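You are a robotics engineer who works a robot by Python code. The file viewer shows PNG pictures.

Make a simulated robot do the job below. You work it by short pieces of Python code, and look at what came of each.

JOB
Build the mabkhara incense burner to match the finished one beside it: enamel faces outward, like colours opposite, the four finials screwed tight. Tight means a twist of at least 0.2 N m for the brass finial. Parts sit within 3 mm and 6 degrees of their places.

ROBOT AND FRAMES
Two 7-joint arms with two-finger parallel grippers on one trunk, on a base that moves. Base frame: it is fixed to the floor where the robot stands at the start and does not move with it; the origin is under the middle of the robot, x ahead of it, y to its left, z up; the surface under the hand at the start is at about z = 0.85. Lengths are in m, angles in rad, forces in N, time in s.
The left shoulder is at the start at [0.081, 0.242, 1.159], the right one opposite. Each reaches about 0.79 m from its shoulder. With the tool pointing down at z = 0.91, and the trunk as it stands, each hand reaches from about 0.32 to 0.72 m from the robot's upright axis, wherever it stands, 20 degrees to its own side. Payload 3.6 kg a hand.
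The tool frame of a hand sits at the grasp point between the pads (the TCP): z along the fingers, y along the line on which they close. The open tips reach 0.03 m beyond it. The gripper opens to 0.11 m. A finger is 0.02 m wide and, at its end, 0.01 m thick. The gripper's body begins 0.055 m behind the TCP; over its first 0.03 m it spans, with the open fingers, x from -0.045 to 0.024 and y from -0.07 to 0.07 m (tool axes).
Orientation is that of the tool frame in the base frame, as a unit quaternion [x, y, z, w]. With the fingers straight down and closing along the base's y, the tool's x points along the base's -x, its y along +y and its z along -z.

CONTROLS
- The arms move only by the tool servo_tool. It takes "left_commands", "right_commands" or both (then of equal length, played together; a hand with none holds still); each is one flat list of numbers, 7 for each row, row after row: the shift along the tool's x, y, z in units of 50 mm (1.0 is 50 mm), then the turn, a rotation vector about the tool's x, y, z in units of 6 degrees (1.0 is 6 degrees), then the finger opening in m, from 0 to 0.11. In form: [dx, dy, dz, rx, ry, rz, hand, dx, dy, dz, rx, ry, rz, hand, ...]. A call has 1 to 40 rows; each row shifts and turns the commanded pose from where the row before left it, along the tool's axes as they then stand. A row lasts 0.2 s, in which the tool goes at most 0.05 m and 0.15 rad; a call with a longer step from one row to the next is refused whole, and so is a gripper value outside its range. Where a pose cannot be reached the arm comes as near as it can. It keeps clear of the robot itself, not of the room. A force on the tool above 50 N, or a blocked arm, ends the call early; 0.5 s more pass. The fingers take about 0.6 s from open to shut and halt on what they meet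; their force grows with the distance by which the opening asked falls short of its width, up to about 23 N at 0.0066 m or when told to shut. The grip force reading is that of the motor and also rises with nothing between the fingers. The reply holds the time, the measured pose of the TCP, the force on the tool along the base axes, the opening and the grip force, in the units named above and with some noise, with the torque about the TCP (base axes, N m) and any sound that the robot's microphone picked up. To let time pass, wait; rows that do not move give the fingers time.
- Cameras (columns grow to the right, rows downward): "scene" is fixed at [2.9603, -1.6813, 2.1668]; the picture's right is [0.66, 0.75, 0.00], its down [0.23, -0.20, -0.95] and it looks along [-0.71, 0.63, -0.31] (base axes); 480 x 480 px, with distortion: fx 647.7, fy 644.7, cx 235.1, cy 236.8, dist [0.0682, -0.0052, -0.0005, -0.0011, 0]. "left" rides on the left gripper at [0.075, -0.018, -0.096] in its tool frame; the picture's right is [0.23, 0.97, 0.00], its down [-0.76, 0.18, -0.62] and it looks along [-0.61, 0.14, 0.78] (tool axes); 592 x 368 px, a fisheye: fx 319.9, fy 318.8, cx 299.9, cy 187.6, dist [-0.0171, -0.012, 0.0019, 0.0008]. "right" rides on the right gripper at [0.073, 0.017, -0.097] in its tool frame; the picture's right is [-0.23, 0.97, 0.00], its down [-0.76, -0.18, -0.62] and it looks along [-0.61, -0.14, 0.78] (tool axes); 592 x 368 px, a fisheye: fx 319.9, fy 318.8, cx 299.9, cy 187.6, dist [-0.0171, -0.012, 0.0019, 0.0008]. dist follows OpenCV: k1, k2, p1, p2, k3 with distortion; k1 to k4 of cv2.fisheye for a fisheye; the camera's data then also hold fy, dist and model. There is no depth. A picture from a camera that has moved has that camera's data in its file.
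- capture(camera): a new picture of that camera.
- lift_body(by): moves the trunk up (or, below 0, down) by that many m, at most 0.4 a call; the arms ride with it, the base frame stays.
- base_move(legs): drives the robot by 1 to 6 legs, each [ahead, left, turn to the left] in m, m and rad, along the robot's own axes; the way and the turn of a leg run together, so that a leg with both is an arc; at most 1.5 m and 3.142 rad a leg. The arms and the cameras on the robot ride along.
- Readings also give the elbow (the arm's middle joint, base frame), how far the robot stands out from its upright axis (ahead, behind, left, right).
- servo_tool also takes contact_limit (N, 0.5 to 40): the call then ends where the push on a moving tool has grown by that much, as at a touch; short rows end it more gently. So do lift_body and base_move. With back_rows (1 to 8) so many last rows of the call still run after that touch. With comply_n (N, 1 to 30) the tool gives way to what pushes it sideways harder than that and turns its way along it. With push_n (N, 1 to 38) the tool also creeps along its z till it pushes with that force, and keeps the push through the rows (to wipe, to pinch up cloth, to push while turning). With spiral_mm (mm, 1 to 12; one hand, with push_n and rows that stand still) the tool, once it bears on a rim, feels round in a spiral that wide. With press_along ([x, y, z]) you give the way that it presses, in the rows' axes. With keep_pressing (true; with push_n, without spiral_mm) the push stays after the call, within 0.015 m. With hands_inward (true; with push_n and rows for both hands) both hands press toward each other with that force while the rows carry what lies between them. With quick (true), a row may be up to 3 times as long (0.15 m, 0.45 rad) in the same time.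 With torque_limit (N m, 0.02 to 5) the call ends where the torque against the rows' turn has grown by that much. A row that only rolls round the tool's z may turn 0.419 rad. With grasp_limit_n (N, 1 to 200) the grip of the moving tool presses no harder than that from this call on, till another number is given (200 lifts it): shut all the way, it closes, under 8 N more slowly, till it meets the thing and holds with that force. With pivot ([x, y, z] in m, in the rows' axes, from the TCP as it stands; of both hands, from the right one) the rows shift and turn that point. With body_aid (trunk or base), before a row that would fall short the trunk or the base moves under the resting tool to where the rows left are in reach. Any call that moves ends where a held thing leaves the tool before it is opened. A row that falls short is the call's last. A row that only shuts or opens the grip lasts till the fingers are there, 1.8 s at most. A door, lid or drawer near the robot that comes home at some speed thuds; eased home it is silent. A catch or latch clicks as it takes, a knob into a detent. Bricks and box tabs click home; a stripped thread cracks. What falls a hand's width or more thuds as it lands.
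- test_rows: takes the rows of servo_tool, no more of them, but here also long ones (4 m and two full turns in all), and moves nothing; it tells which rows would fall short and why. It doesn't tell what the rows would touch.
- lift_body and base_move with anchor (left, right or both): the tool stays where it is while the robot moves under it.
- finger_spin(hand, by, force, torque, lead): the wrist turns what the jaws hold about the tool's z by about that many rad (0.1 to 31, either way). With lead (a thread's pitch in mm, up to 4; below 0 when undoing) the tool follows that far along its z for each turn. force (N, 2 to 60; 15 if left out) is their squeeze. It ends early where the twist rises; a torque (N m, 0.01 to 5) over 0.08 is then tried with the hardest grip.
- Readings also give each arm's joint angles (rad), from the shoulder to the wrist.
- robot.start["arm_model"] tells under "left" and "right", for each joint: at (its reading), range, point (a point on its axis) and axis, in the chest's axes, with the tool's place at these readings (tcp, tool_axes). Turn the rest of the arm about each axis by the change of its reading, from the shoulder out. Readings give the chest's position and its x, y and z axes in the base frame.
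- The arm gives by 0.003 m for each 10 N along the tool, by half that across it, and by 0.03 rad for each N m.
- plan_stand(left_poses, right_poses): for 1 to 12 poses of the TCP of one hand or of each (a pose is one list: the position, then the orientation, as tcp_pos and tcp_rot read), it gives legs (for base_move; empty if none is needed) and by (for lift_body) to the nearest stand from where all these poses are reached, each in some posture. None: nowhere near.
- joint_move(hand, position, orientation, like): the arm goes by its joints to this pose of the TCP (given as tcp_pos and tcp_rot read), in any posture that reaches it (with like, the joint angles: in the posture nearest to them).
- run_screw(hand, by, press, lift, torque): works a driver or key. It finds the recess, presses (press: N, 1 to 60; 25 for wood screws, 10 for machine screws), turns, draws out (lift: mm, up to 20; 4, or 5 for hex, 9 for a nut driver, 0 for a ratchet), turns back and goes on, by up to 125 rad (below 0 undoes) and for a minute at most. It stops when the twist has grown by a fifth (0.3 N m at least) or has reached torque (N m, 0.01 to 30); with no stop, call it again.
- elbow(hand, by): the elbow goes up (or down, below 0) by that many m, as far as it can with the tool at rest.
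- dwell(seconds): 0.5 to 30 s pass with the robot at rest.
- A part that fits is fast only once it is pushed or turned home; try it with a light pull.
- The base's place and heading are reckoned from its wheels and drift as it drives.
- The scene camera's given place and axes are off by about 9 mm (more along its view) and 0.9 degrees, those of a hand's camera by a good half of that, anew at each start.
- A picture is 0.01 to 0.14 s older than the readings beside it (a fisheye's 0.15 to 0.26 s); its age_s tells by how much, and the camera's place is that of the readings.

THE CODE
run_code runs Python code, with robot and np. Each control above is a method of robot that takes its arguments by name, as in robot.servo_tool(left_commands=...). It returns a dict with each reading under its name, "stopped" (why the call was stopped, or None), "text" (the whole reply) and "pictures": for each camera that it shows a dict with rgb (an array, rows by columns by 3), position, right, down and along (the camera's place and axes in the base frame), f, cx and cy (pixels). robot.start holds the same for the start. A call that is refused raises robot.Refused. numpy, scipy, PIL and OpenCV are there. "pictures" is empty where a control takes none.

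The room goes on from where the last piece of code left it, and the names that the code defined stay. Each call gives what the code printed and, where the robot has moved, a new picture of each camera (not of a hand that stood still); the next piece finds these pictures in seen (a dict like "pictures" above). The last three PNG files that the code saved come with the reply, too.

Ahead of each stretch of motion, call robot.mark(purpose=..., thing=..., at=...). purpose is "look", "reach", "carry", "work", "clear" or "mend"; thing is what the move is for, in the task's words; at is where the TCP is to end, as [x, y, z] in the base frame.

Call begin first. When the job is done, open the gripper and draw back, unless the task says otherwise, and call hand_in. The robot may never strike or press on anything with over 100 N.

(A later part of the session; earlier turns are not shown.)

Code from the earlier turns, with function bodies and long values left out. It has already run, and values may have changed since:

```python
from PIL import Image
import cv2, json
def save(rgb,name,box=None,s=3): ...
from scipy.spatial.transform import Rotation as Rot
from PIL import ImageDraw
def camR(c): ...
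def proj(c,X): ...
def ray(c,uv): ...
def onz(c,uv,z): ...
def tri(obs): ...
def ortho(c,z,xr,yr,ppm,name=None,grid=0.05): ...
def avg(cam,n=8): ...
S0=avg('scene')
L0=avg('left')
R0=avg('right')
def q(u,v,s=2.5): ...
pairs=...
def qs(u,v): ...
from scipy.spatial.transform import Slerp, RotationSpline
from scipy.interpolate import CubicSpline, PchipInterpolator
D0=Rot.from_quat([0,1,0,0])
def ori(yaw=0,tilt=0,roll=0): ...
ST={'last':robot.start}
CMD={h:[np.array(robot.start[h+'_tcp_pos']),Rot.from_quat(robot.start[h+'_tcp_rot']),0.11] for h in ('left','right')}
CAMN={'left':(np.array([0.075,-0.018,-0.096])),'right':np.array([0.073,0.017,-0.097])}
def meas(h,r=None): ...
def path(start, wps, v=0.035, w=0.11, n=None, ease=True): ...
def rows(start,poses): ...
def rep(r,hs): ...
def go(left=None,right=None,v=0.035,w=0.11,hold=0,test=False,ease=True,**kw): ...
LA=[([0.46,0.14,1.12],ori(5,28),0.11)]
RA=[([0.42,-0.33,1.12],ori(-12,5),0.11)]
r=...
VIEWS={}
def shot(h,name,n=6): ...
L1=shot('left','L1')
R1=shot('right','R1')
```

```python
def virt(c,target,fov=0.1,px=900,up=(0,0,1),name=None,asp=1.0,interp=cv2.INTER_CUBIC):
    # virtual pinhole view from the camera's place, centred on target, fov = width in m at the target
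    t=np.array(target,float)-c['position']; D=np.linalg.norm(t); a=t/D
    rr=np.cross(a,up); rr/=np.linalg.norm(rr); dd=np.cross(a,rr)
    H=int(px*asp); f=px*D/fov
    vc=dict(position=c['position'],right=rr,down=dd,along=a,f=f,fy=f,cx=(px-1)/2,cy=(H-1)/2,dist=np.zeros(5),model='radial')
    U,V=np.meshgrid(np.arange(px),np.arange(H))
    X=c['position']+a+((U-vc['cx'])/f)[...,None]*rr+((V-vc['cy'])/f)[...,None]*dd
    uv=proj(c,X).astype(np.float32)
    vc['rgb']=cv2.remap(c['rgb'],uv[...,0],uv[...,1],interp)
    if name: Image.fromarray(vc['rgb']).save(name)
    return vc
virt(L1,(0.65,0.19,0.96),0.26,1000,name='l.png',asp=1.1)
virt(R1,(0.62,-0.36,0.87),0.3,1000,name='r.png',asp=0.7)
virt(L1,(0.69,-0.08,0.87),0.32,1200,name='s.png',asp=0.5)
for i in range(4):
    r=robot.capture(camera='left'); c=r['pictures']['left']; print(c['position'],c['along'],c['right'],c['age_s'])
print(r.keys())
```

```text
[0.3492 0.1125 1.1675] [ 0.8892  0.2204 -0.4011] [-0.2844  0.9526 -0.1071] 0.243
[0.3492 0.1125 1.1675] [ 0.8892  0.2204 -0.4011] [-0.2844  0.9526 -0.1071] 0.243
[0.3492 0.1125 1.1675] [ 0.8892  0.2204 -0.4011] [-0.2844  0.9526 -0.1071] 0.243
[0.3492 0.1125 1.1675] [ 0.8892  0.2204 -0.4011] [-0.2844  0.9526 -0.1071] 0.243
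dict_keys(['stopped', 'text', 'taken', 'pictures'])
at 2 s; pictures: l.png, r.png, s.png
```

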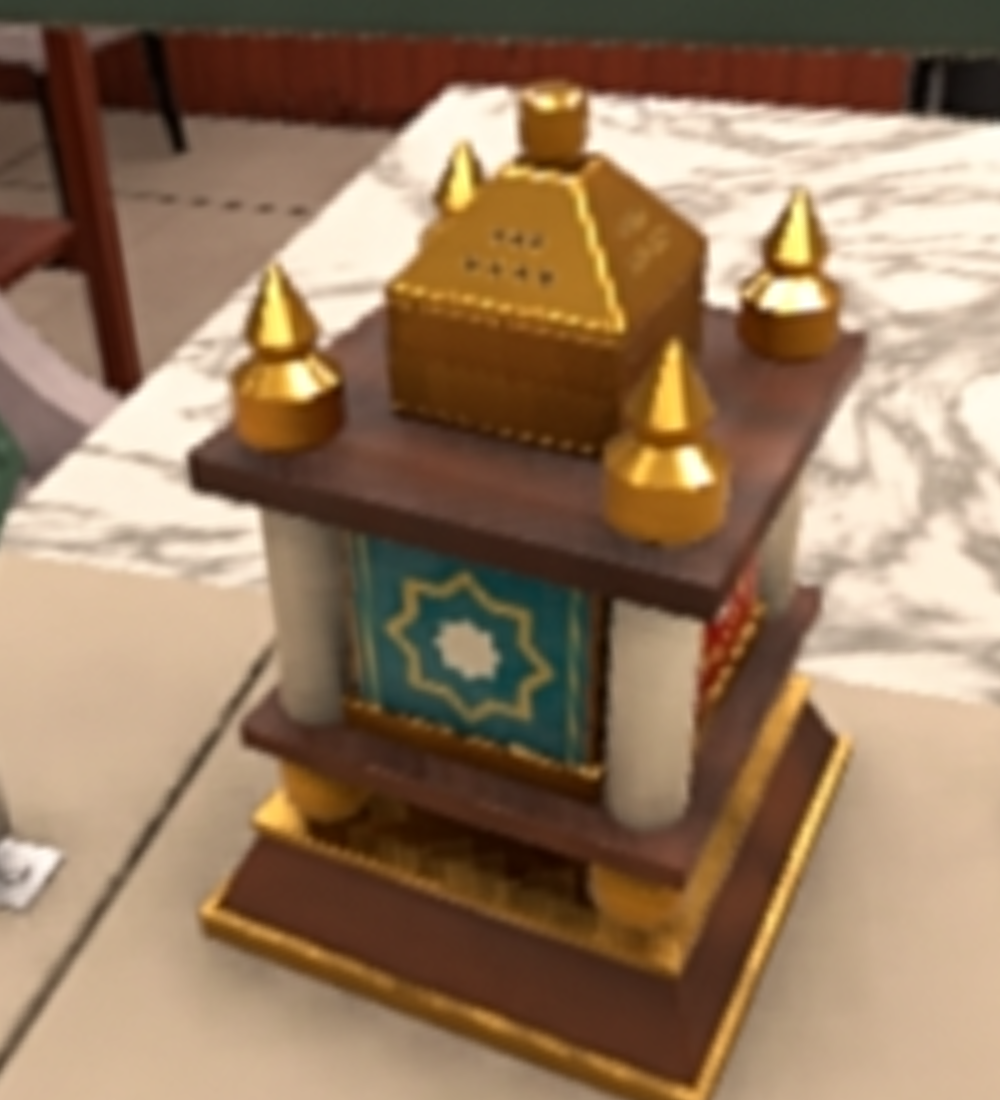

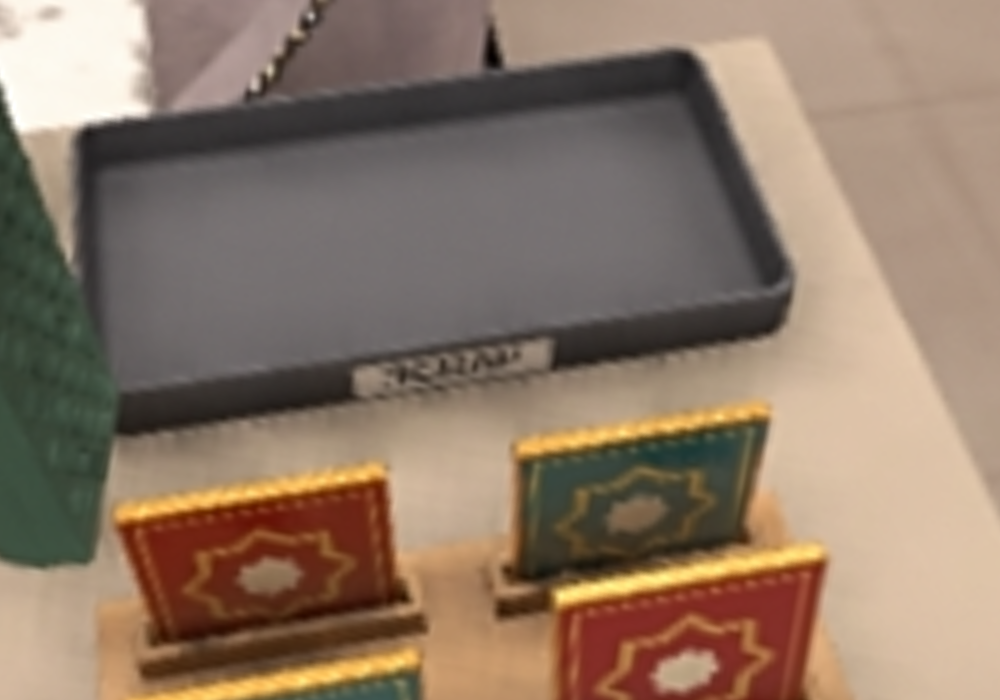

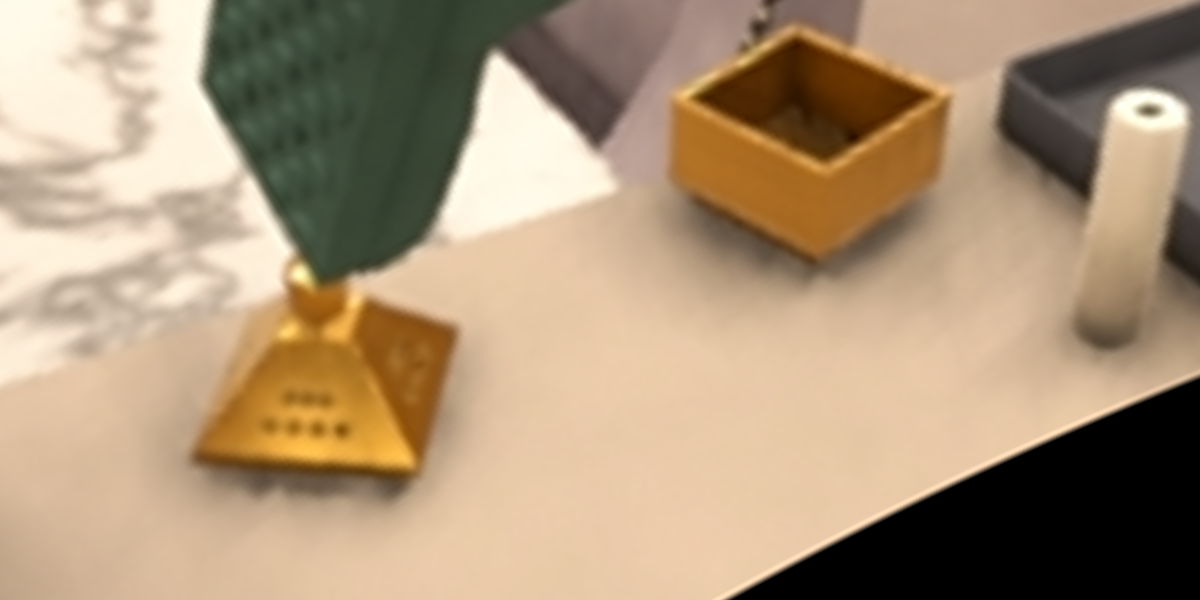

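```python
LA=[([0.41,0.0,1.12],ori(9,-25),0.11)]
r=go(left=LA,test=True)
if 'short' not in r['text']:
    robot.mark(purpose='reach',thing='first brass bead',at=[0.31,0.02,0.885])
    r=go(left=LA)
    L2=shot('left','L2'); save(L2['rgb'],'l.png',None,2.5)
    c=L2;print(c['tR'].inv().apply(c['position']-c['tp']),(c['tR'].inv()*Rot.from_matrix(camR(c))).as_rotvec())
```

```text
10 every row is in reach
left p [0.4088 0.0002 1.1216] err mm [-1.2  0.2  1.6] deg [ 0.16 -0.09 -0.34] F [0.3, 0.4, -0.4] T [-0.01, 0.01, -0.03] w 0.1102 g 0.1
t 4.4 stopped None
  >> left joints allow a turn about the tool's z of: [0.524, -5.585]
[ 0.0757 -0.0188 -0.096 ] [-0.5643 -0.4507  1.2883]
at 4 s; pictures: scene, left, l.png
```

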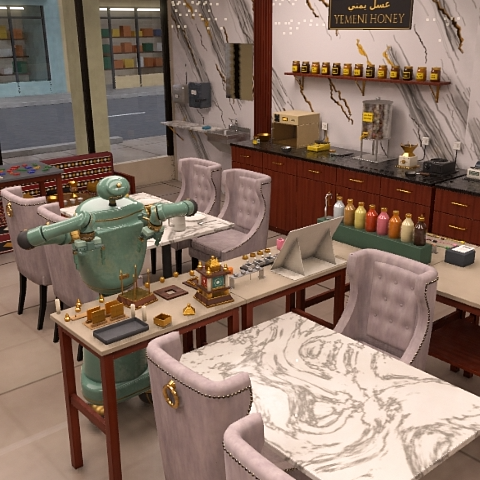

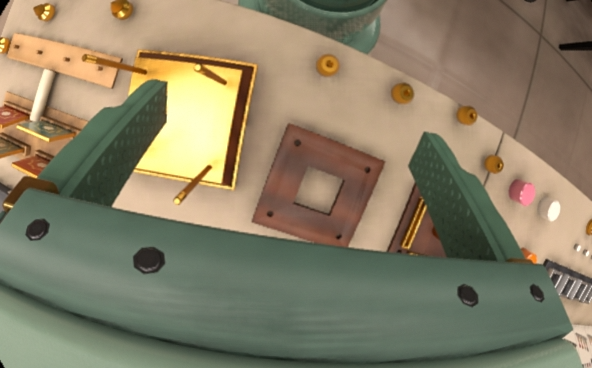

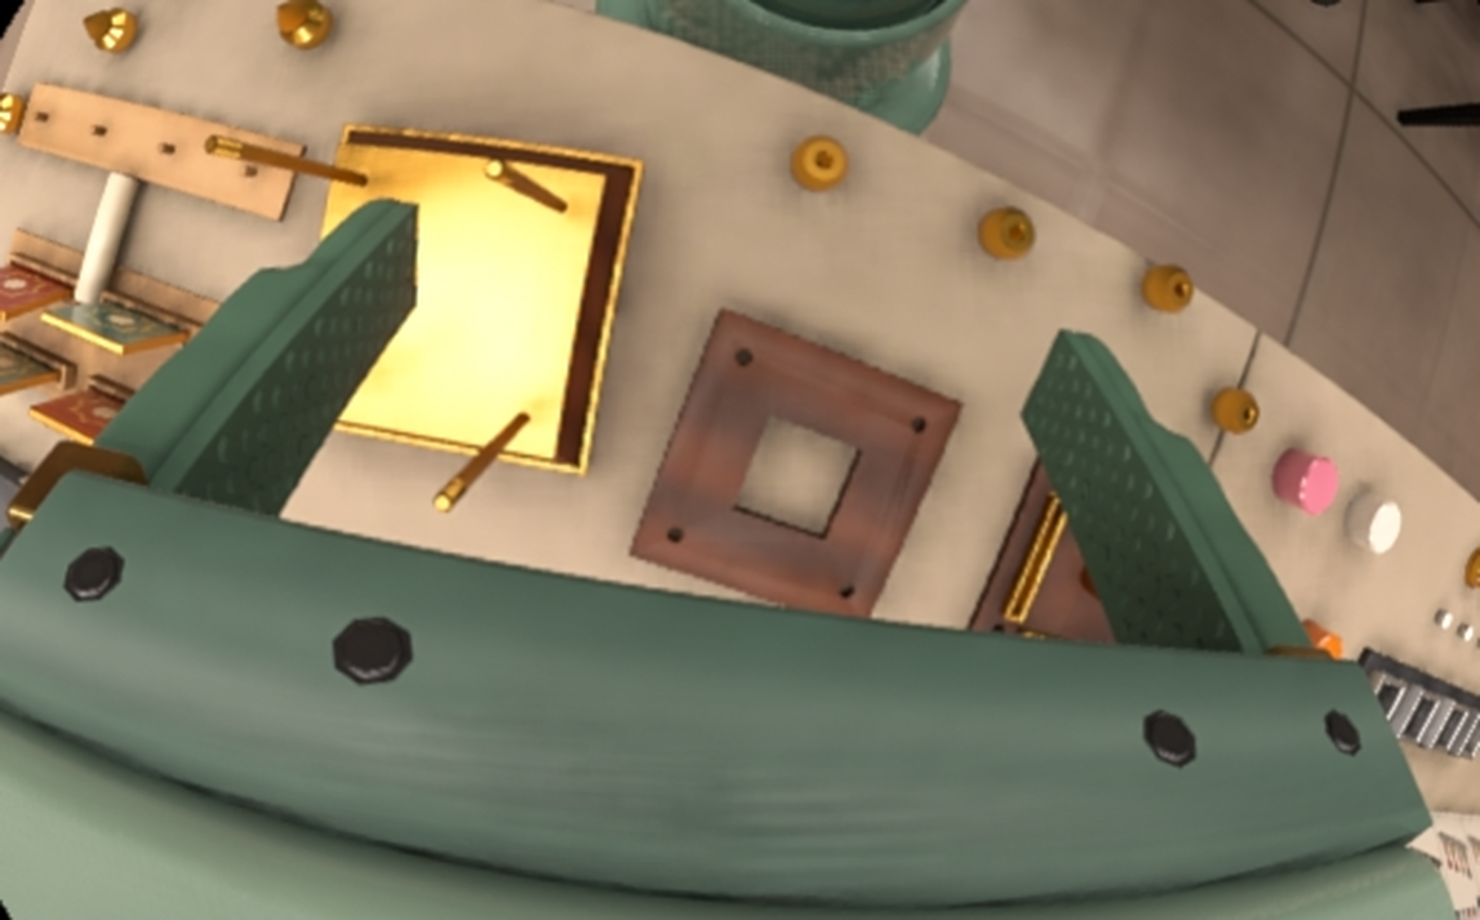

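```python
from scipy.optimize import least_squares
OBS={}
def add(view,d,s=2.5,sig=0.6):
    for k,uv in d.items(): OBS[(view,k)]=(q(*uv,s),sig)
add('L0',dict(th_nr=(633,186),th_nl=(803,221),th_fr=(605,332),th_fl=(760,364),mh_nr=(958,257),mh_nl=(1097,291),mh_fr=(910,389),
 b1=(666,12),b2=(871,45),b3=(1065,80),b4=(1157,198),rb_nr=(285,121),rb_nl=(443,105),rb_fl=(456,271),rt_nr=(137,213),rt_nl=(323,192),rt_fl=(363,408),
 base_nl=(516,38),base_nr=(266,64),base_fl=(524,293),tc_nr=(609,146),tc_nl=(843,198),tc_fr=(574,351),seam_n=(1184,111),fb_nr=(748,455),fb_nl=(940,524),lid_c=(533,527),
 st_nl=(239,86),st_nr=(10,92),rk_nl=(226,221),knob=(1012,356)))
add('L1',dict(mh_fl=(1120,42),fb_nr=(701,24),fb_nl=(958,153),lid_c=(428,113)))
add('L2',dict(th_nr=(743,357),th_nl=(918,424),th_fr=(675,535),th_fl=(846,592),b1=(823,160),b2=(1015,232),b3=(1181,288),b4=(1249,412),rb_nr=(362,179),rb_nl=(563,206),rb_fl=(524,418),
 rt_nr=(213,146),rt_nl=(494,170),rt_fl=(443,503),base_nl=(643,161),base_nr=(345,127),base_fl=(584,473),tc_nr=(722,309),tc_nl=(962,403),tc_fr=(631,553),seam_n=(1258,331),st_nl=(303,146),st_nr=(36,85),st_fl=(281,219),
 pT_l=(124,353),pT_r=(44,319)))
add('R0',dict(th_nr=(1177,264),th_nl=(1299,253),th_fl=(1280,378),mh_nr=(1396,241),mh_fr=(1377,357),b1=(1191,108),b2=(1333,97),b3=(1445,82),rb_nr=(858,294),rb_nl=(1033,241),rb_fr=(905,438),rt_nr=(895,445),
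 base_nl=(1053,156),base_nr=(783,237),st_nr=(379,350),st_nl=(748,268),st_fl=(761,333),rk_nl=(752,408),rk_fl=(777,518),knob=(1442,308),tc_nr=(1146,232),tc_nl=(1324,222),pT_l=(727,520),pT_r=(616,535),col1=(252,292)))
add('R1',dict(rb_fr=(1181,78),rb_fl=(1326,17),rt_fr=(1350,203),th_fr=(1403,45),st_nr=(484,94),rk_nl=(983,84),rk_fl=(1026,239),pT_l=(1001,193),pT_r=(857,244),lid_c=(1365,293)))
def sheet(items,name,half=9,z=8,cols=10,pred=None):
    n=len(items); W=2*half*z; im=Image.new('RGB',(W*min(cols,n),W*((n+cols-1)//cols)))
    for i,(v,k) in enumerate(items):
        uv=OBS[(v,k)][0]; M=np.array([[1/z,0,uv[0]-half+.5/z],[0,1/z,uv[1]-half+.5/z]])
        t=Image.fromarray(cv2.warpAffine(VIEWS[v]['rgb'],M,(W,W),flags=cv2.INTER_CUBIC|cv2.WARP_INVERSE_MAP)); d=ImageDraw.Draw(t)
        d.ellipse([W/2-2,W/2-2,W/2+1,W/2+1],fill=(0,255,255)); d.text((2,2),v+' '+k,fill=(0,0,255)); im.paste(t,((i%cols)*W,(i//cols)*W))
    im.save(name)
DEL={'left':np.zeros(6),'right':np.zeros(6)}
VD={}
def fix(c,dl=None,vd=None):
    dl=DEL[c['hand']] if dl is None else dl
    R=camR(c); o=dict(c); o['position']=c['position']+R@dl[:3]; R2=R@Rot.from_rotvec(dl[3:]).as_matrix()
    if vd is not None: o['position']=o['position']+vd[:3]; R2=Rot.from_rotvec(vd[3:]).as_matrix()@R2
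    o['right'],o['down'],o['along']=R2.T; return o
PT={}
def ba(cons=None,verbose=True,vs=None):
    from collections import Counter
    cnt=Counter(k for v,k in OBS); keys=[k for k in cnt if cnt[k]>=2]
    ob=[(v,k) for v,k in OBS if k in keys]; views=sorted({v for v,k in ob})
    X0=np.array([tri([(fix(VIEWS[v]),OBS[(v,kk)][0]) for v,kk in ob if kk==k])[0] for k in keys])
    idx={k:i for i,k in enumerate(keys)}; nv=len(views) if vs else 0
    byv={v:([idx[k] for vv,k in ob if vv==v],np.array([OBS[(vv,k)][0] for vv,k in ob if vv==v]),np.array([OBS[(vv,k)][1] for vv,k in ob if vv==v]),[k for vv,k in ob if vv==v]) for v in views}
    def f(x):
        X=x[12+6*nv:].reshape(-1,3); res=[]
        for j,v in enumerate(views):
            c=VIEWS[v]; cc=fix(c,x[:6] if c['hand']=='left' else x[6:12],x[12+6*j:18+6*j] if vs else None); I,uv,sg,_=byv[v]
            res.append(((proj(cc,X[I])-uv)/sg[:,None]).ravel())
        res.append(x[:12]/np.tile([.004]*3+[.01]*3,2))
        if vs: res.append(x[12:12+6*nv]/np.tile([vs[0]]*3+[vs[1]]*3,nv))
        if cons: res.append(np.array(cons({k:X[i] for k,i in idx.items()})))
        return np.concatenate(res)
    s=least_squares(f,np.r_[DEL['left'],DEL['right'],np.zeros(6*nv),X0.ravel()],loss='soft_l1',f_scale=1.5,x_scale=0.001)
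    x=s.x; DEL['left']=x[:6].copy(); DEL['right']=x[6:12].copy(); X=x[12+6*nv:].reshape(-1,3)
    sd=np.sqrt(np.diag(np.linalg.inv(s.jac.T@s.jac)))
    for k,i in idx.items(): PT[k]=X[i].copy()
    for j,v in enumerate(views):
        if vs: VD[v]=x[12+6*j:18+6*j].copy()
    if verbose:
        for h,o in (('left',0),('right',6)): print(h,'mm',np.round(x[o:o+3]*1e3,2),'+-',np.round(sd[o:o+3]*1e3,2),'deg',np.round(np.degrees(x[o+3:o+6]),2),'+-',np.round(np.degrees(sd[o+3:o+6]),2))
        for v in views:
            I,uv,sg,ks=byv[v]; e=proj(fix(VIEWS[v],None,VD.get(v) if vs else None),X[I])-uv
            print(v,'rms',np.round(np.sqrt((e**2).mean()),2),{k:tuple(np.round(d,1).tolist()) for k,d in zip(ks,e) if np.abs(d).max()>0.9},(np.round(VD[v][:3]*1e3,1),np.round(np.degrees(VD[v][3:]),2)) if vs else '')
    return keys,sd[12+6*nv:].reshape(-1,3)
def cons1(p):
    r=[]
    for g in (['th_nr','th_nl','th_fr','th_fl'],['b1','b2','b3','b4'],['rb_nr','rb_nl','rb_fl','rb_fr'],['rt_nr','rt_nl','rt_fl','rt_fr'],['base_nl','base_nr','base_fl','fb_nr','fb_nl'],['mh_nr','mh_fr','mh_nl','mh_fl'],['st_nl','st_nr','st_fl']):
        g=[k for k in g if k in p]
        if len(g)>1:
            z=np.array([p[k][2] for k in g]); r+=list((z-z.mean())/0.0003)
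    for k in ('nr','nl','fl','fr'):
        if 'rb_'+k in p and 'rt_'+k in p: r+=list((p['rb_'+k]-p['rt_'+k])[:2]/0.0005)
    return r
keys,sd=ba(cons1)
for k,s_ in zip(keys,sd): print(k,PT[k],np.round(s_*1e3,1))
sheet(list(OBS)[:50],'l.png');sheet(list(OBS)[50:],'r.png')
```

```text
left mm [ 2.51 11.01 12.94] +- [2.4  1.55 0.83] deg [-0.65 -0.55  0.23] +- [0.17 0.13 0.13]
right mm [-1.49  4.97 -3.14] +- [2.17 1.78 1.54] deg [-0.29  0.14 -0.77] +- [0.22 0.16 0.14]
L0 rms 0.3 {} 
L1 rms 0.24 {} 
L2 rms 0.35 {} 
R0 rms 0.37 {'rb_fr': (0.3, -0.9)} 
R1 rms 0.47 {'th_fr': (0.1, 1.2), 'pT_r': (-0.3, -1.0)} 
th_nr [0.4264 0.0276 0.8599] [1.5 2.2 1.5]
th_nl [0.4275 0.1199 0.8599] [1.6 2.3 1.5]
th_fr [0.5186 0.0257 0.8599] [1.7 2.3 1.5]
th_fl [0.5213 0.1188 0.8599] [1.8 2.3 1.5]
mh_nr [0.4258 0.2096 0.8587] [2.2 2.6 3. ]
mh_fr [0.5175 0.212  0.8587] [2.7 2.7 3. ]
b1 [0.3282 0.0282 0.8752] [1.4 2.2 1.5]
b2 [0.3226 0.1259 0.8752] [1.5 2.2 1.5]
b3 [0.3082 0.2257 0.8753] [1.6 2.5 1.5]
b4 [0.3503 0.3024 0.8753] [1.8 2.7 1.5]
rb_nr [ 0.4009 -0.163   0.8914] [1.2 2.1 1.2]
rb_nl [ 0.3868 -0.0707  0.8913] [1.3 2.2 1.2]
rb_fl [ 0.4792 -0.0575  0.8913] [1.3 2.3 1.2]
rt_nr [ 0.4005 -0.163   1.0182] [1.2 2.1 1.1]
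rt_nl [ 0.3865 -0.0708  1.0182] [1.3 2.2 1.1]
rt_fl [ 0.4793 -0.0575  1.0182] [1.3 2.3 1.1]
base_nl [ 0.3549 -0.0472  0.8574] [1.4 2.1 1.6]
base_nr [ 0.3782 -0.1964  0.8574] [1.3 2.2 1.6]
base_fl [ 0.5042 -0.0257  0.8574] [1.6 2.3 1.6]
tc_nr [0.4087 0.0108 0.8511] [1.5 2.2 2.1]
tc_nl [0.4094 0.138  0.8585] [1.7 2.4 2.5]
tc_fr [0.5356 0.0084 0.8597] [2.4 2.3 4.3]
seam_n [0.2988 0.3136 0.8466] [1.8 4.  4.7]
fb_nr [0.5913 0.1264 0.8574] [2.2 2.2 1.7]
fb_nl [0.6212 0.2727 0.8574] [2.7 2.3 1.7]
lid_c [ 0.6862 -0.0086  0.8606] [2.3 2.3 1.8]
st_nl [ 0.3926 -0.2179  0.8553] [1.3 2.2 1.6]
st_nr [ 0.3894 -0.4483  0.8553] [1.3 2.3 1.6]
rk_nl [ 0.4841 -0.2349  0.8523] [1.5 2.2 1.9]
knob [0.4715 0.258  0.8744] [2.9 3.3 4. ]
st_fl [ 0.432  -0.2185  0.8553] [1.4 2.2 1.6]
pT_l [ 0.5043 -0.2535  0.9249] [1.5 2.2 1.7]
pT_r [ 0.504  -0.3172  0.9247] [1.7 2.2 1.9]
rb_fr [ 0.4938 -0.149   0.8914] [1.5 2.3 1.3]
rk_fl [ 0.5737 -0.2371  0.8543] [3.2 2.3 4.1]
at 4 s; pictures: l.png, r.png
```

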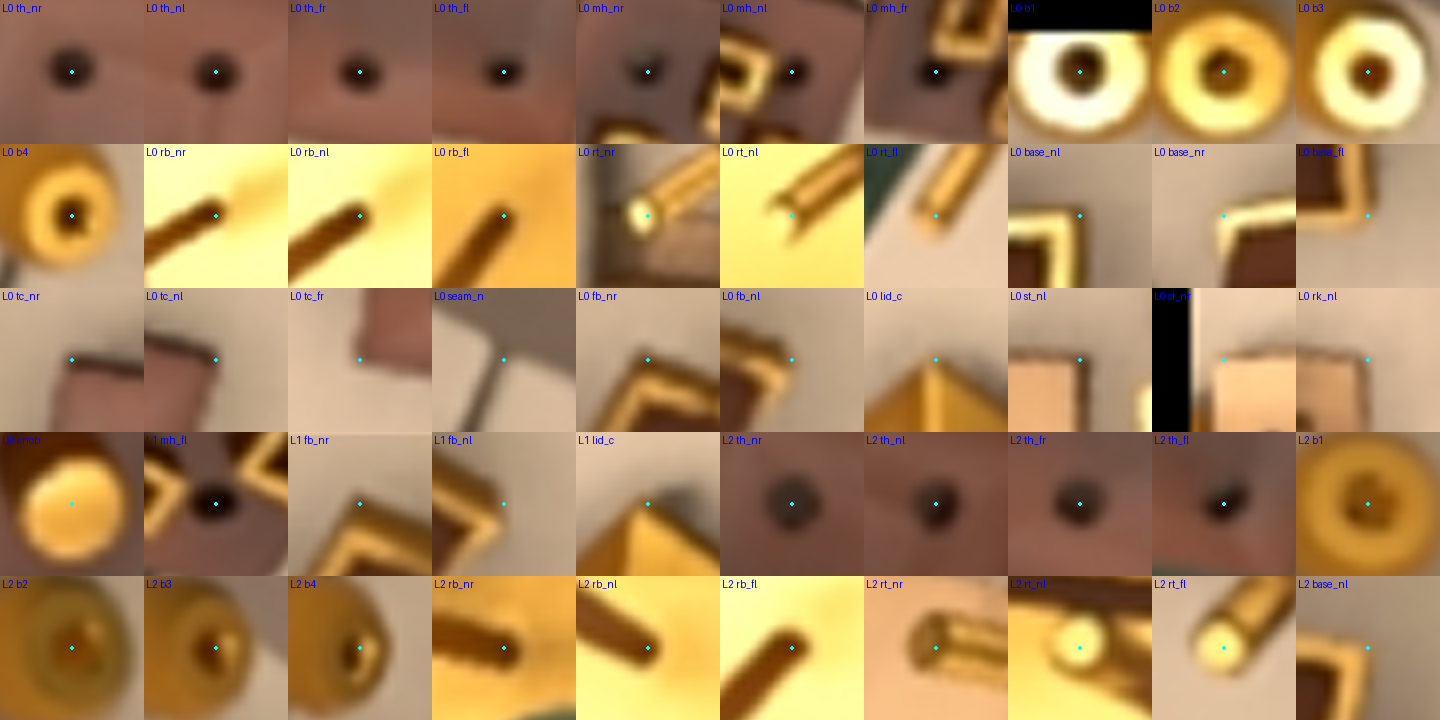

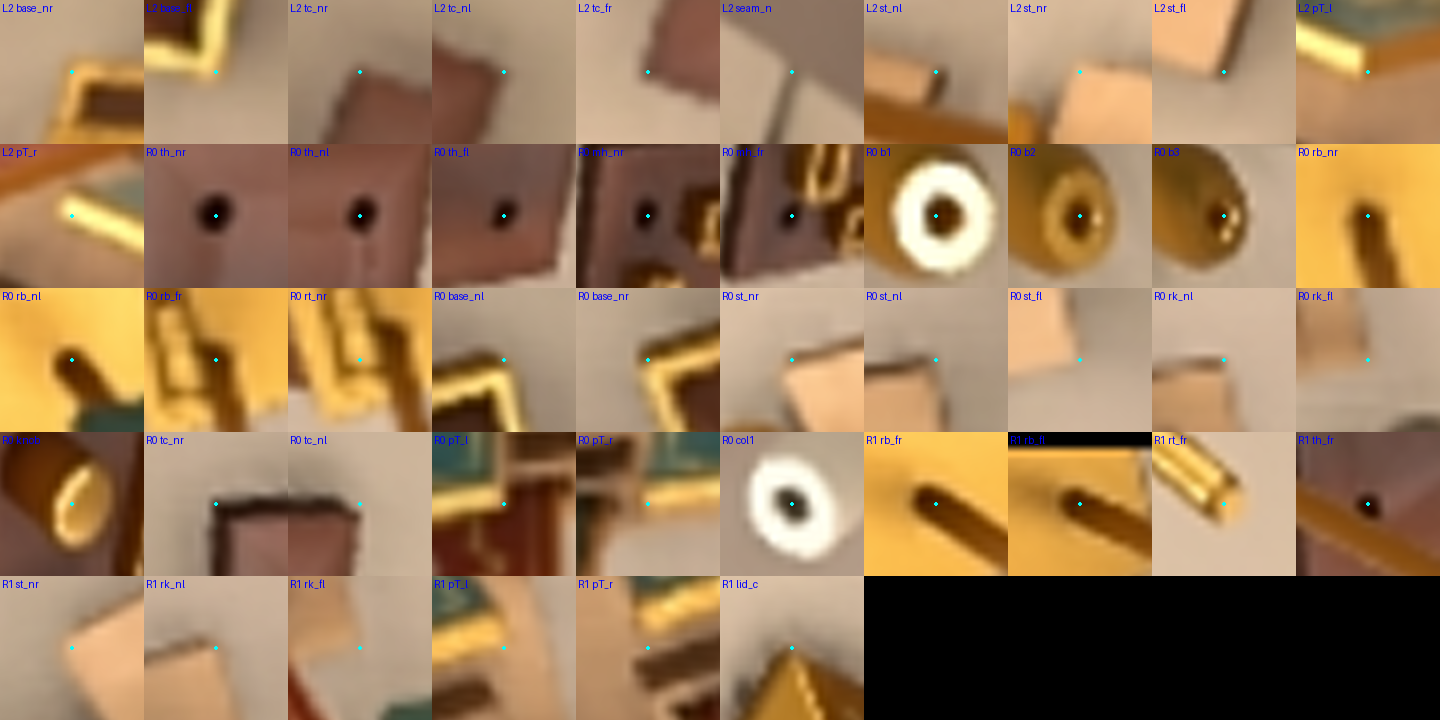

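```python
MNT={}
MLOG={'left':[],'right':[]}
for v,c in VIEWS.items(): MLOG[c['hand']].append(np.r_[c['tR'].inv().apply(c['position']-c['tp']),(c['tR'].inv()*Rot.from_matrix(camR(c))).as_rotvec()])
def mount():
    nom={'left':np.array([[0.23,0.97,0],[-0.76,0.18,-0.62],[-0.61,0.14,0.78]]).T,'right':np.array([[-0.23,0.97,0],[-0.76,-0.18,-0.62],[-0.61,-0.14,0.78]]).T}
    for h in MLOG:
        M=np.array(MLOG[h]); n=len(M)
        p=(M[:,:3].sum(0)+CAMN[h]*4)/(n+4)
        MNT[h]=(p,Rot.from_rotvec(M[:,3:].mean(0)))
mount()
for h in MNT: print(h,MNT[h][0],'\n',MNT[h][1].as_matrix().T)
def toolcam(h,dl=None,rgb=None):
    c=dict(VIEWS['L0' if h=='left' else 'R0']); c['position']=MNT[h][0]; c['right'],c['down'],c['along']=MNT[h][1].as_matrix().T
    if rgb is not None: c['rgb']=rgb
    return fix(c,dl)
G={'s1':((93,573),(245,733)),'s2':((372,650),(398,733)),'s3':((1169,738),(990,670)),'s4':((1342,732),(1236,615)),
'fm+':((417,204),(457,375)),'fm-':((416,303),(493,448)),'fp+':((1062,331),(1036,258)),'fp-':((1022,412),(1037,345))}
for dl in (np.zeros(6),None):
    a,b=toolcam('left',dl),toolcam('right',dl); print(a['position'],b['position'])
    for k,(u,v) in G.items(): print(k,*tri([(a,q(*u)),(b,q(*v))]))
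```

```text
left [ 0.0755 -0.0182 -0.0958] 
 [[ 0.2274  0.9738  0.0002]
 [-0.7622  0.1781 -0.6224]
 [-0.6061  0.1414  0.7827]]
right [ 0.0729  0.0173 -0.097 ] 
 [[-0.2262  0.9741 -0.0002]
 [-0.7606 -0.1768 -0.6247]
 [-0.6085 -0.1411  0.7809]]
[ 0.0755 -0.0182 -0.0958] [ 0.0729  0.0173 -0.097 ]
s1 [-0.0246 -0.1104 -0.0279] [array([ 0.1, -0.2]), array([-0. ,  0.2])]
s2 [ 0.0048 -0.0432 -0.0482] [array([-0.5,  2.2]), array([-0.1, -1.9])]
s3 [ 0.0361  0.0225 -0.0698] [array([-0.6,  7. ]), array([-1.5, -9.1])]
s4 [ 0.0428  0.0344 -0.0743] [array([-0.4,  7.7]), array([ -2.5, -11.6])]
fm+ [ 0.0023 -0.0748  0.0605] [array([ 2.1, 12.3]), array([-6.5, -9.6])]
fm- [-0.026  -0.078   0.0678] [array([0.8, 9.4]), array([-4. , -7.8])]
fp+ [0.0245 0.0475 0.0132] [array([ 0.6, 14.3]), array([ -7.1, -14.3])]
fp- [0.0074 0.0477 0.0145] [array([ 0.3, 11.9]), array([ -5.3, -12. ])]
[ 0.0599 -0.0119 -0.0925] [ 0.0713  0.0155 -0.1025]
s1 [ 0.0253 -0.0439 -0.0704] [array([-1. ,  3.8]), array([ 0. , -2.4])]
s2 [ 0.0259 -0.0242 -0.0707] [array([-0.9,  4.6]), array([-0.1, -2.9])]
s3 [ 0.0263  0.022  -0.0705] [array([-0.4,  4.1]), array([-0.5, -3.7])]
s4 [ 0.0264  0.0409 -0.0703] [array([-0.3,  3.5]), array([-0.6, -3.6])]
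fm+ [ 0.0134 -0.0519  0.0128] [array([0.3, 1.8]), array([-0.9, -1.3])]
fm- [-0.0041 -0.0522  0.0138] [array([0.2, 1.7]), array([-0.7, -1.3])]
fp+ [0.0124 0.0504 0.0169] [array([-0.,  1.]), array([-0.4, -0.9])]
fp- [-0.0042  0.0498  0.016 ] [array([-0. ,  1.3]), array([-0.4, -1.2])]
at 4 s; pictures: none, as the robot has not moved
```

```python
GOBS=[]  # (hand,key,uv,opening)
for k,(u,v) in G.items():
    GOBS.append(('left',k,q(*u),0.1102)); GOBS.append(('right',k,q(*v),0.110))
GP=np.array([0.023,-0.069,0.025,0.046,0.009,0.024,0.0,0.0,0.0])
def gpt(k,g,w):
    sx,sz,y1,y2,fx,fz,dy,dx,dz=g
    if k[0]=='s': return np.array([sx,{'s1':-y2,'s2':-y1,'s3':y1,'s4':y2}[k],sz])
    sy=-1 if k[1]=='m' else 1; s=1 if k[2]=='+' else -1
    return np.array([s*fx+dx,sy*(w/2+dy),fz+s*dz])
def ba(cons=None,verbose=True,vs=None,skip=()):
    global GP
    from collections import Counter
    from scipy.sparse import lil_matrix
    O=[(v,k) for v,k in OBS if v not in skip]
    cnt=Counter(k for v,k in O); keys=[k for k in cnt if cnt[k]>=2]
    ob=[(v,k) for v,k in O if k in keys]; views=sorted({v for v,k in ob})
    X0=np.array([PT[k] if k in PT else tri([(fix(VIEWS[v]),OBS[(v,kk)][0]) for v,kk in ob if kk==k])[0] for k in keys])
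    idx={k:i for i,k in enumerate(keys)}; nv=len(views) if vs else 0; ng=len(GP); o0=12+ng
    byv={v:([idx[k] for vv,k in ob if vv==v],np.array([OBS[(vv,k)][0] for vv,k in ob if vv==v]),np.array([OBS[(vv,k)][1] for vv,k in ob if vv==v]),[k for vv,k in ob if vv==v]) for v in views}
    def gres(x):
        res=[]
        for h,o in (('left',0),('right',6)):
            tc=toolcam(h,x[o:o+6]); gg=[g for g in GOBS if g[0]==h]
            res.append((proj(tc,np.array([gpt(k,x[12:o0],w) for _,k,uv,w in gg]))-np.array([g[2] for g in gg])))
        return np.concatenate(res)
    def f(x):
        X=x[o0+6*nv:].reshape(-1,3); res=[]
        for j,v in enumerate(views):
            c=VIEWS[v]; cc=fix(c,x[:6] if c['hand']=='left' else x[6:12],x[o0+6*j:o0+6+6*j] if vs else None); I,uv,sg,_=byv[v]
            res.append(((proj(cc,X[I])-uv)/sg[:,None]).ravel())
        res.append(x[:12]/np.tile([.008]*3+[.015]*3,2))
        res.append(gres(x).ravel()/0.8); res.append(x[18:21]/np.array([0.0005,0.0003,0.0003]))
        if vs: res.append(x[o0:o0+6*nv]/np.tile([vs[0]]*3+[vs[1]]*3,nv))
        if cons: res.append(np.array(cons({k:X[i] for k,i in idx.items()})))
        return np.concatenate(res)
    s=least_squares(f,np.r_[DEL['left'],DEL['right'],GP,np.zeros(6*nv),X0.ravel()],loss='soft_l1',f_scale=1.5,x_scale=0.001,max_nfev=25)
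    x=s.x; DEL['left']=x[:6].copy(); DEL['right']=x[6:12].copy(); GP=x[12:o0].copy(); X=x[o0+6*nv:].reshape(-1,3)
    sd=np.sqrt(np.diag(np.linalg.inv(s.jac.T@s.jac)))
    for k,i in idx.items(): PT[k]=X[i].copy()
    for j,v in enumerate(views):
        if vs: VD[v]=x[o0+6*j:o0+6+6*j].copy()
    if verbose:
        for h,o in (('left',0),('right',6)): print(h,'mm',np.round(x[o:o+3]*1e3,2),'+-',np.round(sd[o:o+3]*1e3,2),'deg',np.round(np.degrees(x[o+3:o+6]),2),'+-',np.round(np.degrees(sd[o+3:o+6]),2),toolcam(h)['position'])
        print('grip',GP,'res',np.round(np.sqrt((gres(x)**2).mean()),2),np.round(np.abs(gres(x)).max(),2))
        for v in views:
            I,uv,sg,ks=byv[v]; e=proj(fix(VIEWS[v],None,VD.get(v) if vs else None),X[I])-uv
            print(v,'rms',np.round(np.sqrt((e**2).mean()),2),{k:tuple(np.round(d,1).tolist()) for k,d in zip(ks,e) if np.abs(d).max()>1.0},(np.round(VD[v][:3]*1e3,1),np.round(np.degrees(VD[v][3:]),2)) if vs else '')
    return keys,sd[o0+6*nv:].reshape(-1,3)
for k in [('L0','tc_nr'),('R0','tc_nr'),('L0','tc_nl'),('R0','tc_nl')]: OBS.pop(k,None)
keys,sd=ba(cons1)
for k,s_ in zip(keys,sd): print(k,PT[k],np.round(s_*1e3,1))
keys,sd=ba(cons1,vs=(0.0004,0.0015))
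for k,s_ in zip(keys,sd): print(k,PT[k],np.round(s_*1e3,1))
```

```text
left mm [ 2.68 12.26 12.9 ] +- [0.25 0.91 0.6 ] deg [-0.87 -0.4   0.48] +- [0.14 0.09 0.07] [ 0.059  -0.0115 -0.0934]
right mm [ 0.47  4.44 -4.  ] +- [0.31 0.98 0.69] deg [-0.44  0.14 -0.53] +- [0.15 0.09 0.08] [ 0.0718  0.0176 -0.1029]
grip [ 0.0238 -0.0698  0.0243  0.0443  0.0091  0.0214 -0.0006 -0.0001 -0.0001] res 0.5 1.14
L0 rms 0.32 {} 
L1 rms 0.18 {} 
L2 rms 0.4 {'pT_r': (-1.1, 0.9)} 
R0 rms 0.41 {} 
R1 rms 0.55 {'pT_r': (-0.5, -1.4)} 
th_nr [0.4282 0.0298 0.8611] [0.9 0.7 1.3]
th_nl [0.4297 0.1221 0.8611] [1.  0.8 1.3]
th_fr [0.5206 0.0277 0.8611] [1.1 0.8 1.3]
th_fl [0.5236 0.1208 0.8611] [1.2 0.9 1.3]
mh_nr [0.4281 0.2122 0.8602] [1.5 1.6 2.7]
mh_fr [0.5202 0.2145 0.8602] [2.  1.7 2.7]
b1 [0.3301 0.0306 0.8758] [0.9 0.6 1.2]
b2 [0.3247 0.1285 0.8758] [0.9 0.8 1.2]
b3 [0.3105 0.2288 0.8758] [1.  1.2 1.2]
b4 [0.353  0.3058 0.8758] [1.1 1.5 1.2]
rb_nr [ 0.4018 -0.1607  0.8921] [0.8 0.6 1. ]
rb_nl [ 0.3881 -0.0687  0.8921] [0.8 0.5 1. ]
rb_fl [ 0.4807 -0.0557  0.8922] [0.8 0.6 1. ]
rt_nr [ 0.4014 -0.1609  1.0188] [0.7 0.5 0.8]
rt_nl [ 0.3878 -0.069   1.0188] [0.7 0.5 0.8]
rt_fl [ 0.4806 -0.0561  1.0188] [0.8 0.5 0.8]
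base_nl [ 0.3565 -0.0447  0.8576] [0.9 0.6 1.4]
base_nr [ 0.3794 -0.1939  0.8576] [0.9 0.9 1.4]
base_fl [ 0.5062 -0.0238  0.8576] [1.1 0.8 1.4]
tc_fr [0.5378 0.0102 0.8602] [2.1 0.8 4.2]
seam_n [0.3014 0.3178 0.8464] [1.3 3.4 4.5]
fb_nr [0.5939 0.1288 0.8576] [1.5 0.7 1.4]
fb_nl [0.6247 0.2763 0.8576] [1.8 1.2 1.4]
lid_c [ 0.6885 -0.0064  0.8615] [1.7 0.8 1.6]
st_nl [ 0.3939 -0.2158  0.8545] [1.  0.9 1.4]
st_nr [ 0.3899 -0.4461  0.8544] [1.  1.2 1.4]
rk_nl [ 0.4856 -0.2326  0.8523] [1.2 0.8 1.8]
knob [0.4742 0.2606 0.8759] [2.3 2.6 3.8]
st_fl [ 0.4332 -0.2165  0.8545] [1.1 0.9 1.4]
pT_l [ 0.505  -0.2514  0.9258] [1.3 0.6 1.7]
pT_r [ 0.5044 -0.315   0.9254] [1.6 0.9 2. ]
rb_fr [ 0.4953 -0.1468  0.8922] [1.1 0.8 1.1]
rk_fl [ 0.5749 -0.2352  0.8555] [3.2 1.  4.4]
left mm [ 2.62 11.98 13.3 ] +- [0.29 1.18 1.1 ] deg [-0.64 -0.38  0.6 ] +- [0.19 0.11 0.08] [ 0.0589 -0.0116 -0.0929]
right mm [ 0.75  4.29 -3.75] +- [0.39 1.23 1.14] deg [-0.11  0.03 -0.41] +- [0.2  0.14 0.1 ] [ 0.0717  0.0178 -0.1026]
grip [ 0.0235 -0.069   0.0245  0.0447  0.0092  0.0229 -0.0002 -0.     -0.0001] res 0.32 1.0
L0 rms 0.3 {} (array([ 0. , -0. ,  0.2]), array([-0.04, -0.03,  0.02]))
L1 rms 0.16 {} (array([ 0. , -0.1, -0. ]), array([-0.02, -0.  , -0.03]))
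L2 rms 0.37 {} (array([-0.1,  0.3,  0. ]), array([0.01, 0.01, 0.02]))
R0 rms 0.35 {} (array([0.3, 0. , 0.1]), array([-0.04, -0.06,  0.12]))
R1 rms 0.39 {'pT_r': (-0.3, -1.0)} (array([-0.3, -0.2, -0.3]), array([-0.04,  0.09, -0.09]))
th_nr [0.4264 0.0297 0.8608] [1.3 0.8 2. ]
th_nl [0.428  0.1219 0.8608] [1.3 1.  2. ]
th_fr [0.5186 0.0274 0.8608] [1.6 0.8 2. ]
th_fl [0.5216 0.1203 0.8608] [1.6 1.1 2. ]
mh_nr [0.4266 0.2117 0.86  ] [1.8 1.9 3.2]
mh_fr [0.5182 0.2137 0.86  ] [2.4 2.  3.2]
b1 [0.3285 0.0306 0.8763] [1.1 0.7 1.9]
b2 [0.3233 0.1282 0.8763] [1.1 1.  1.9]
b3 [0.3092 0.2283 0.8764] [1.2 1.5 1.9]
b4 [0.3517 0.305  0.8764] [1.3 1.8 1.9]
rb_nr [ 0.4002 -0.1605  0.8917] [1.  0.7 1.6]
rb_nl [ 0.3867 -0.0686  0.8917] [1.  0.6 1.6]
rb_fl [ 0.479  -0.0557  0.8917] [1.2 0.6 1.6]
rt_nr [ 0.4    -0.1606  1.0187] [1.  0.6 1.4]
rt_nl [ 0.3865 -0.0689  1.0187] [0.9 0.6 1.4]
rt_fl [ 0.4791 -0.056   1.0187] [1.1 0.6 1.4]
base_nl [ 0.3547 -0.0446  0.8579] [1.2 0.7 2. ]
base_nr [ 0.3773 -0.1935  0.8579] [1.2 1.  2. ]
base_fl [ 0.5039 -0.0239  0.8579] [1.6 0.8 2. ]
tc_fr [0.5355 0.01   0.8601] [2.5 0.9 4.5]
seam_n [0.3001 0.3167 0.8475] [1.4 3.7 5. ]
fb_nr [0.5914 0.1283 0.8579] [2.1 1.  2. ]
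fb_nl [0.6222 0.275  0.8579] [2.4 1.7 2. ]
lid_c [ 0.6874 -0.007   0.8591] [2.3 1.  2.4]
st_nl [ 0.3917 -0.2152  0.8551] [1.3 1.  2.1]
st_nr [ 0.3871 -0.4447  0.8551] [1.4 1.6 2.1]
rk_nl [ 0.4832 -0.2324  0.8519] [1.6 0.9 2.3]
knob [0.4725 0.2599 0.8756] [2.6 2.9 4.2]
st_fl [ 0.4309 -0.2159  0.8551] [1.5 1.  2.1]
pT_l [ 0.5032 -0.2514  0.9246] [1.6 0.8 2.1]
pT_r [ 0.5025 -0.315   0.9243] [1.8 1.1 2.3]
rb_fr [ 0.4933 -0.1469  0.8918] [1.5 0.9 1.6]
rk_fl [ 0.5729 -0.2352  0.8535] [3.2 1.1 4.3]
at 4 s; pictures: none, as the robot has not moved
```

```python
def onplane(c,uv,n,d):
    v=ray(c,uv); n=np.array(n,float); return c['position']+v*(d-n@c['position'])/(n@v)
tl,tr=toolcam('left'),toolcam('right')
for uv in [(70,475),(300,520),(700,590),(1000,632),(1355,660),(700,890),(1425,825)]: print('body',onplane(tl,q(*uv),(1,0,0),0.0238))
for uv in [(230,675),(700,622),(1280,530),(700,848)]: print('bodyR',onplane(tr,q(*uv),(1,0,0),0.0238))
for uv in [(417,204),(385,199),(362,205),(300,265),(260,272),(100,440),(190,470)]: print('fing',onplane(tl,q(*uv),(1,0,0),0.0095))
ims=[virt(fix(R0),PT['b3']-[0,0,.013],0.05,400)['rgb'],virt(fix(R0),PT['b2']-[0,0,.013],0.05,400)['rgb'],virt(fix(L2),PT['b4']-[0,0,.013],0.05,400)['rgb']]
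Image.fromarray(np.hstack(ims)).save('s.png')
def testp(h,wps,start=None):
    st=start or CMD[h]; ps=[]; cur=st
    for w_ in wps:
        x=path(cur,[w_],v=0.048,w=0.14,ease=False); ps+=x[2::3]+([x[-1]] if len(x)%3 else []); cur=list(x[-1])
    r=robot.test_rows(**{h+'_commands':rows(st,ps[:40])}); print(len(ps),r['text']); return r
def tcp_for(P,R,off): return np.array(P)-R.apply(off)
GO=np.array([0,0,0.017])
def bp(P,yaw,z,tilt=-25,w=0.05):
    R=ori(yaw,tilt); return (tcp_for([P[0],P[1],z],R,GO),R,w)
PT['rt_fr']=np.r_[PT['rb_fr'][:2],1.0187]
for b,rod,y0,y1 in (('b1','fr',8,8),('b2','fl',30,53),('b3','nl',98,120),('b4','nr',150,188)):
    print(b,rod); testp('left',[bp(PT[b],y0,0.96),bp(PT[b],y0,0.863),bp(PT[b],y0,1.05),bp(PT['rt_'+rod],y1,1.05),bp(PT['rt_'+rod],y1,0.905)])
```

```text
body [ 0.0238 -0.0521 -0.062 ]
body [ 0.0238 -0.0322 -0.0611]
body [ 0.0238 -0.0069 -0.0608]
body [ 0.0238  0.0129 -0.0611]
body [ 0.0238  0.052  -0.0612]
body [ 0.0238 -0.0062 -0.0796]
body [ 0.0238  0.0512 -0.0791]
bodyR [ 0.0238 -0.0511 -0.0614]
bodyR [ 0.0238  0.0026 -0.0602]
bodyR [ 0.0238  0.0525 -0.0618]
bodyR [ 0.0238  0.0035 -0.0805]
fing [ 0.0095 -0.0547  0.0221]
fing [ 0.0095 -0.0607  0.0228]
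fing [ 0.0095 -0.0634  0.0193]
fing [ 0.0095 -0.0631 -0.003 ]
fing [ 0.0095 -0.068  -0.0062]
fing [ 0.0095 -0.0684 -0.0437]
fing [ 0.0095 -0.0548 -0.045 ]
b1 fr
9 left hand would fall short: row 7, 8, 9 (row 7: joint 2, 7 at its end (1 is at the shoulder); short by 0.032 m and 0.0 rad; the last pose is in reach with the trunk moved by -0.15 m; with body_aid the robot looks for a place from which the rows are in reach)
b2 fl
9 every row is in reach
b3 nl
12 left hand would fall short: row 4, 5, 6, 7, 8, 9 (row 4: joint 4 at its end (1 is at the shoulder); short by 0.025 m and 0.14 rad; another posture of the arm reaches the last pose; with body_aid the robot looks for a place from which the rows are in reach)
b4 nr
15 left hand would fall short: row 6, 7, 8, 9, 10, 11, 12, 13, 14, 15 (row 6: joint 4 at its end (1 is at the shoulder); short by 0.058 m and 0.419 rad; another posture of the arm reaches the last pose; with body_aid the robot looks for a place from which the rows are in reach)
at 4 s; pictures: scene, s.png
```

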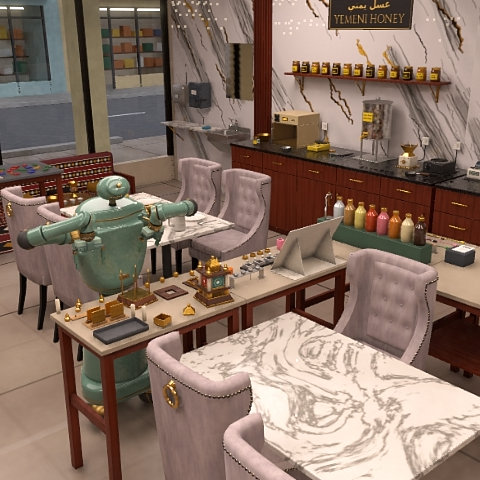

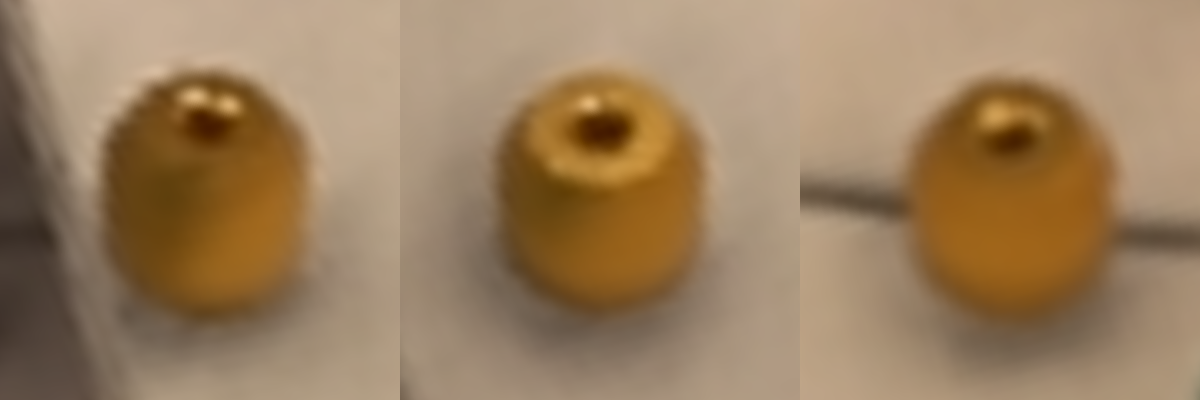

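```python
def beadplan(b,rod,y0,y1):
    mid=(PT[b]+PT['rt_'+rod])/2+[0.03,0,0]
    return [bp(PT[b],y0,0.96),bp(PT[b],y0,0.863),bp(PT[b],y0,0.96),bp(mid,(y0+y1)/2,1.05),bp(PT['rt_'+rod],y1,1.05),bp(PT['rt_'+rod],y1,0.905)]
for h,b,rod,y0,y1 in (('left','b1','fr',20,25),('left','b1','fr',30,35),('left','b1','nr',40,160),('left','b2','nr',40,188),('left','b3','fl',30,50),('left','b4','nl',30,98),('left','b4','fl',30,50),('left','b3','nl',30,98),
   ('right','b1','nr',-20,-82),('right','b2','fr',-20,-50),('right','b1','nr',0,-82),('right','b2','fr',0,-50)):
    print(h,b,rod,y0,y1,end=': '); testp(h,beadplan(b,rod,y0,y1))
```

```text
left b1 fr 20 25: 9 left hand would fall short: row 7, 8, 9 (row 7: joint 2 at its end (1 is at the shoulder); short by 0.011 m and 0.0 rad; the last pose is in reach with the trunk moved by -0.05 m; with body_aid the robot looks for a place from which the rows are in reach)
left b1 fr 30 35: 9 every row is in reach
left b1 nr 40 160: 12 every row is in reach
left b2 nr 40 188: 14 every row is in reach
left b3 fl 30 50: 11 every row is in reach
left b4 nl 30 98: 11 every row is in reach
left b4 fl 30 50: 11 every row is in reach
left b3 nl 30 98: 11 every row is in reach
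right b1 nr -20 -82: 11 right hand would fall short: row 3, 4, 5, 6 (row 3: the arm would meet the other arm; short by 0.122 m and 0.175 rad; another posture of the arm reaches the last pose; with body_aid the robot looks for a place from which the rows are in reach)
right b2 fr -20 -50: 12 right hand would fall short: row 3, 4, 5, 6, 7, 8, 9, 10, 11, 12 (row 3: the arm would meet the other arm; short by 0.123 m and 0.14 rad; another posture of the arm reaches the last pose; with body_aid the robot looks for a place from which the rows are in reach)
right b1 nr 0 -82: 11 right hand would fall short: row 2, 3, 4, 5, 6, 7 (row 2: the arm would meet the other arm; short by 0.01 m and 0.017 rad; another posture of the arm reaches the last pose; with body_aid the robot looks for a place from which the rows are in reach)
right b2 fr 0 -50: 12 right hand would fall short: row 2, 3, 4, 5, 6, 7, 8, 9, 10, 11, 12 (row 2: the arm would meet the other arm; short by 0.004 m and 0.0 rad; another posture of the arm reaches the last pose; with body_aid the robot looks for a place from which the rows are in reach)
at 4 s; pictures: scene
```

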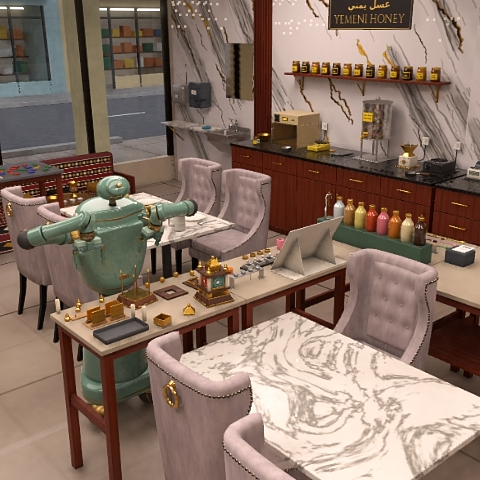

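```python
def shot(h,name,n=5):
    c=avg(h,n); c['hand']=h; c['tp'],c['tR']=meas(h); c['w']=ST['last'][h+'_gripper_width']; VIEWS[name]=c
    MLOG[h].append(np.r_[c['tR'].inv().apply(c['position']-c['tp']),(c['tR'].inv()*Rot.from_matrix(camR(c))).as_rotvec()])
    return c
def toolpose(c):
    R=Rot.from_matrix(camR(c))*MNT[c['hand']][1].inv(); return c['position']-R.apply(MNT[c['hand']][0]),R
def over(c,name,pts=None,s=2.5,box=None):
    cc=fix(c); im=Image.fromarray(c['rgb']).resize((int(592*s),int(368*s)),Image.LANCZOS); d=ImageDraw.Draw(im)
    for k,X in (pts or PT).items():
        u,v=(proj(cc,X)+.5)*s-.5
        d.ellipse([u-2,v-2,u+2,v+2],fill=(0,255,255)); d.text((u+6,v-12),k,fill=(0,0,255))
    im.save(name)
r=go(left=[bp(PT['b1'],40,0.93,w=0.046)],hold=1)
c=shot('left','L3'); over(c,'l.png')
p,R=toolpose(c); print((p-CMD['left'][0])*1e3,np.degrees((R*CMD['left'][1].inv()).as_rotvec()))
```

```text
left p [0.335  0.0356 0.9471] err mm [1.  0.4 1.7] deg [-0.16 -0.36 -0.16] F [-0.6, -0.4, 0.7] T [0.01, -0.02, 0.0] w 0.0462 g 0.1
t 6.3 stopped None
  >> left joints allow a turn about the tool's z of: [1.571, -5.061]
[ 0.4506 -0.0354  1.8189] [ 0.0659 -0.2778 -0.2224]
at 6 s; pictures: scene, left, l.png
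```

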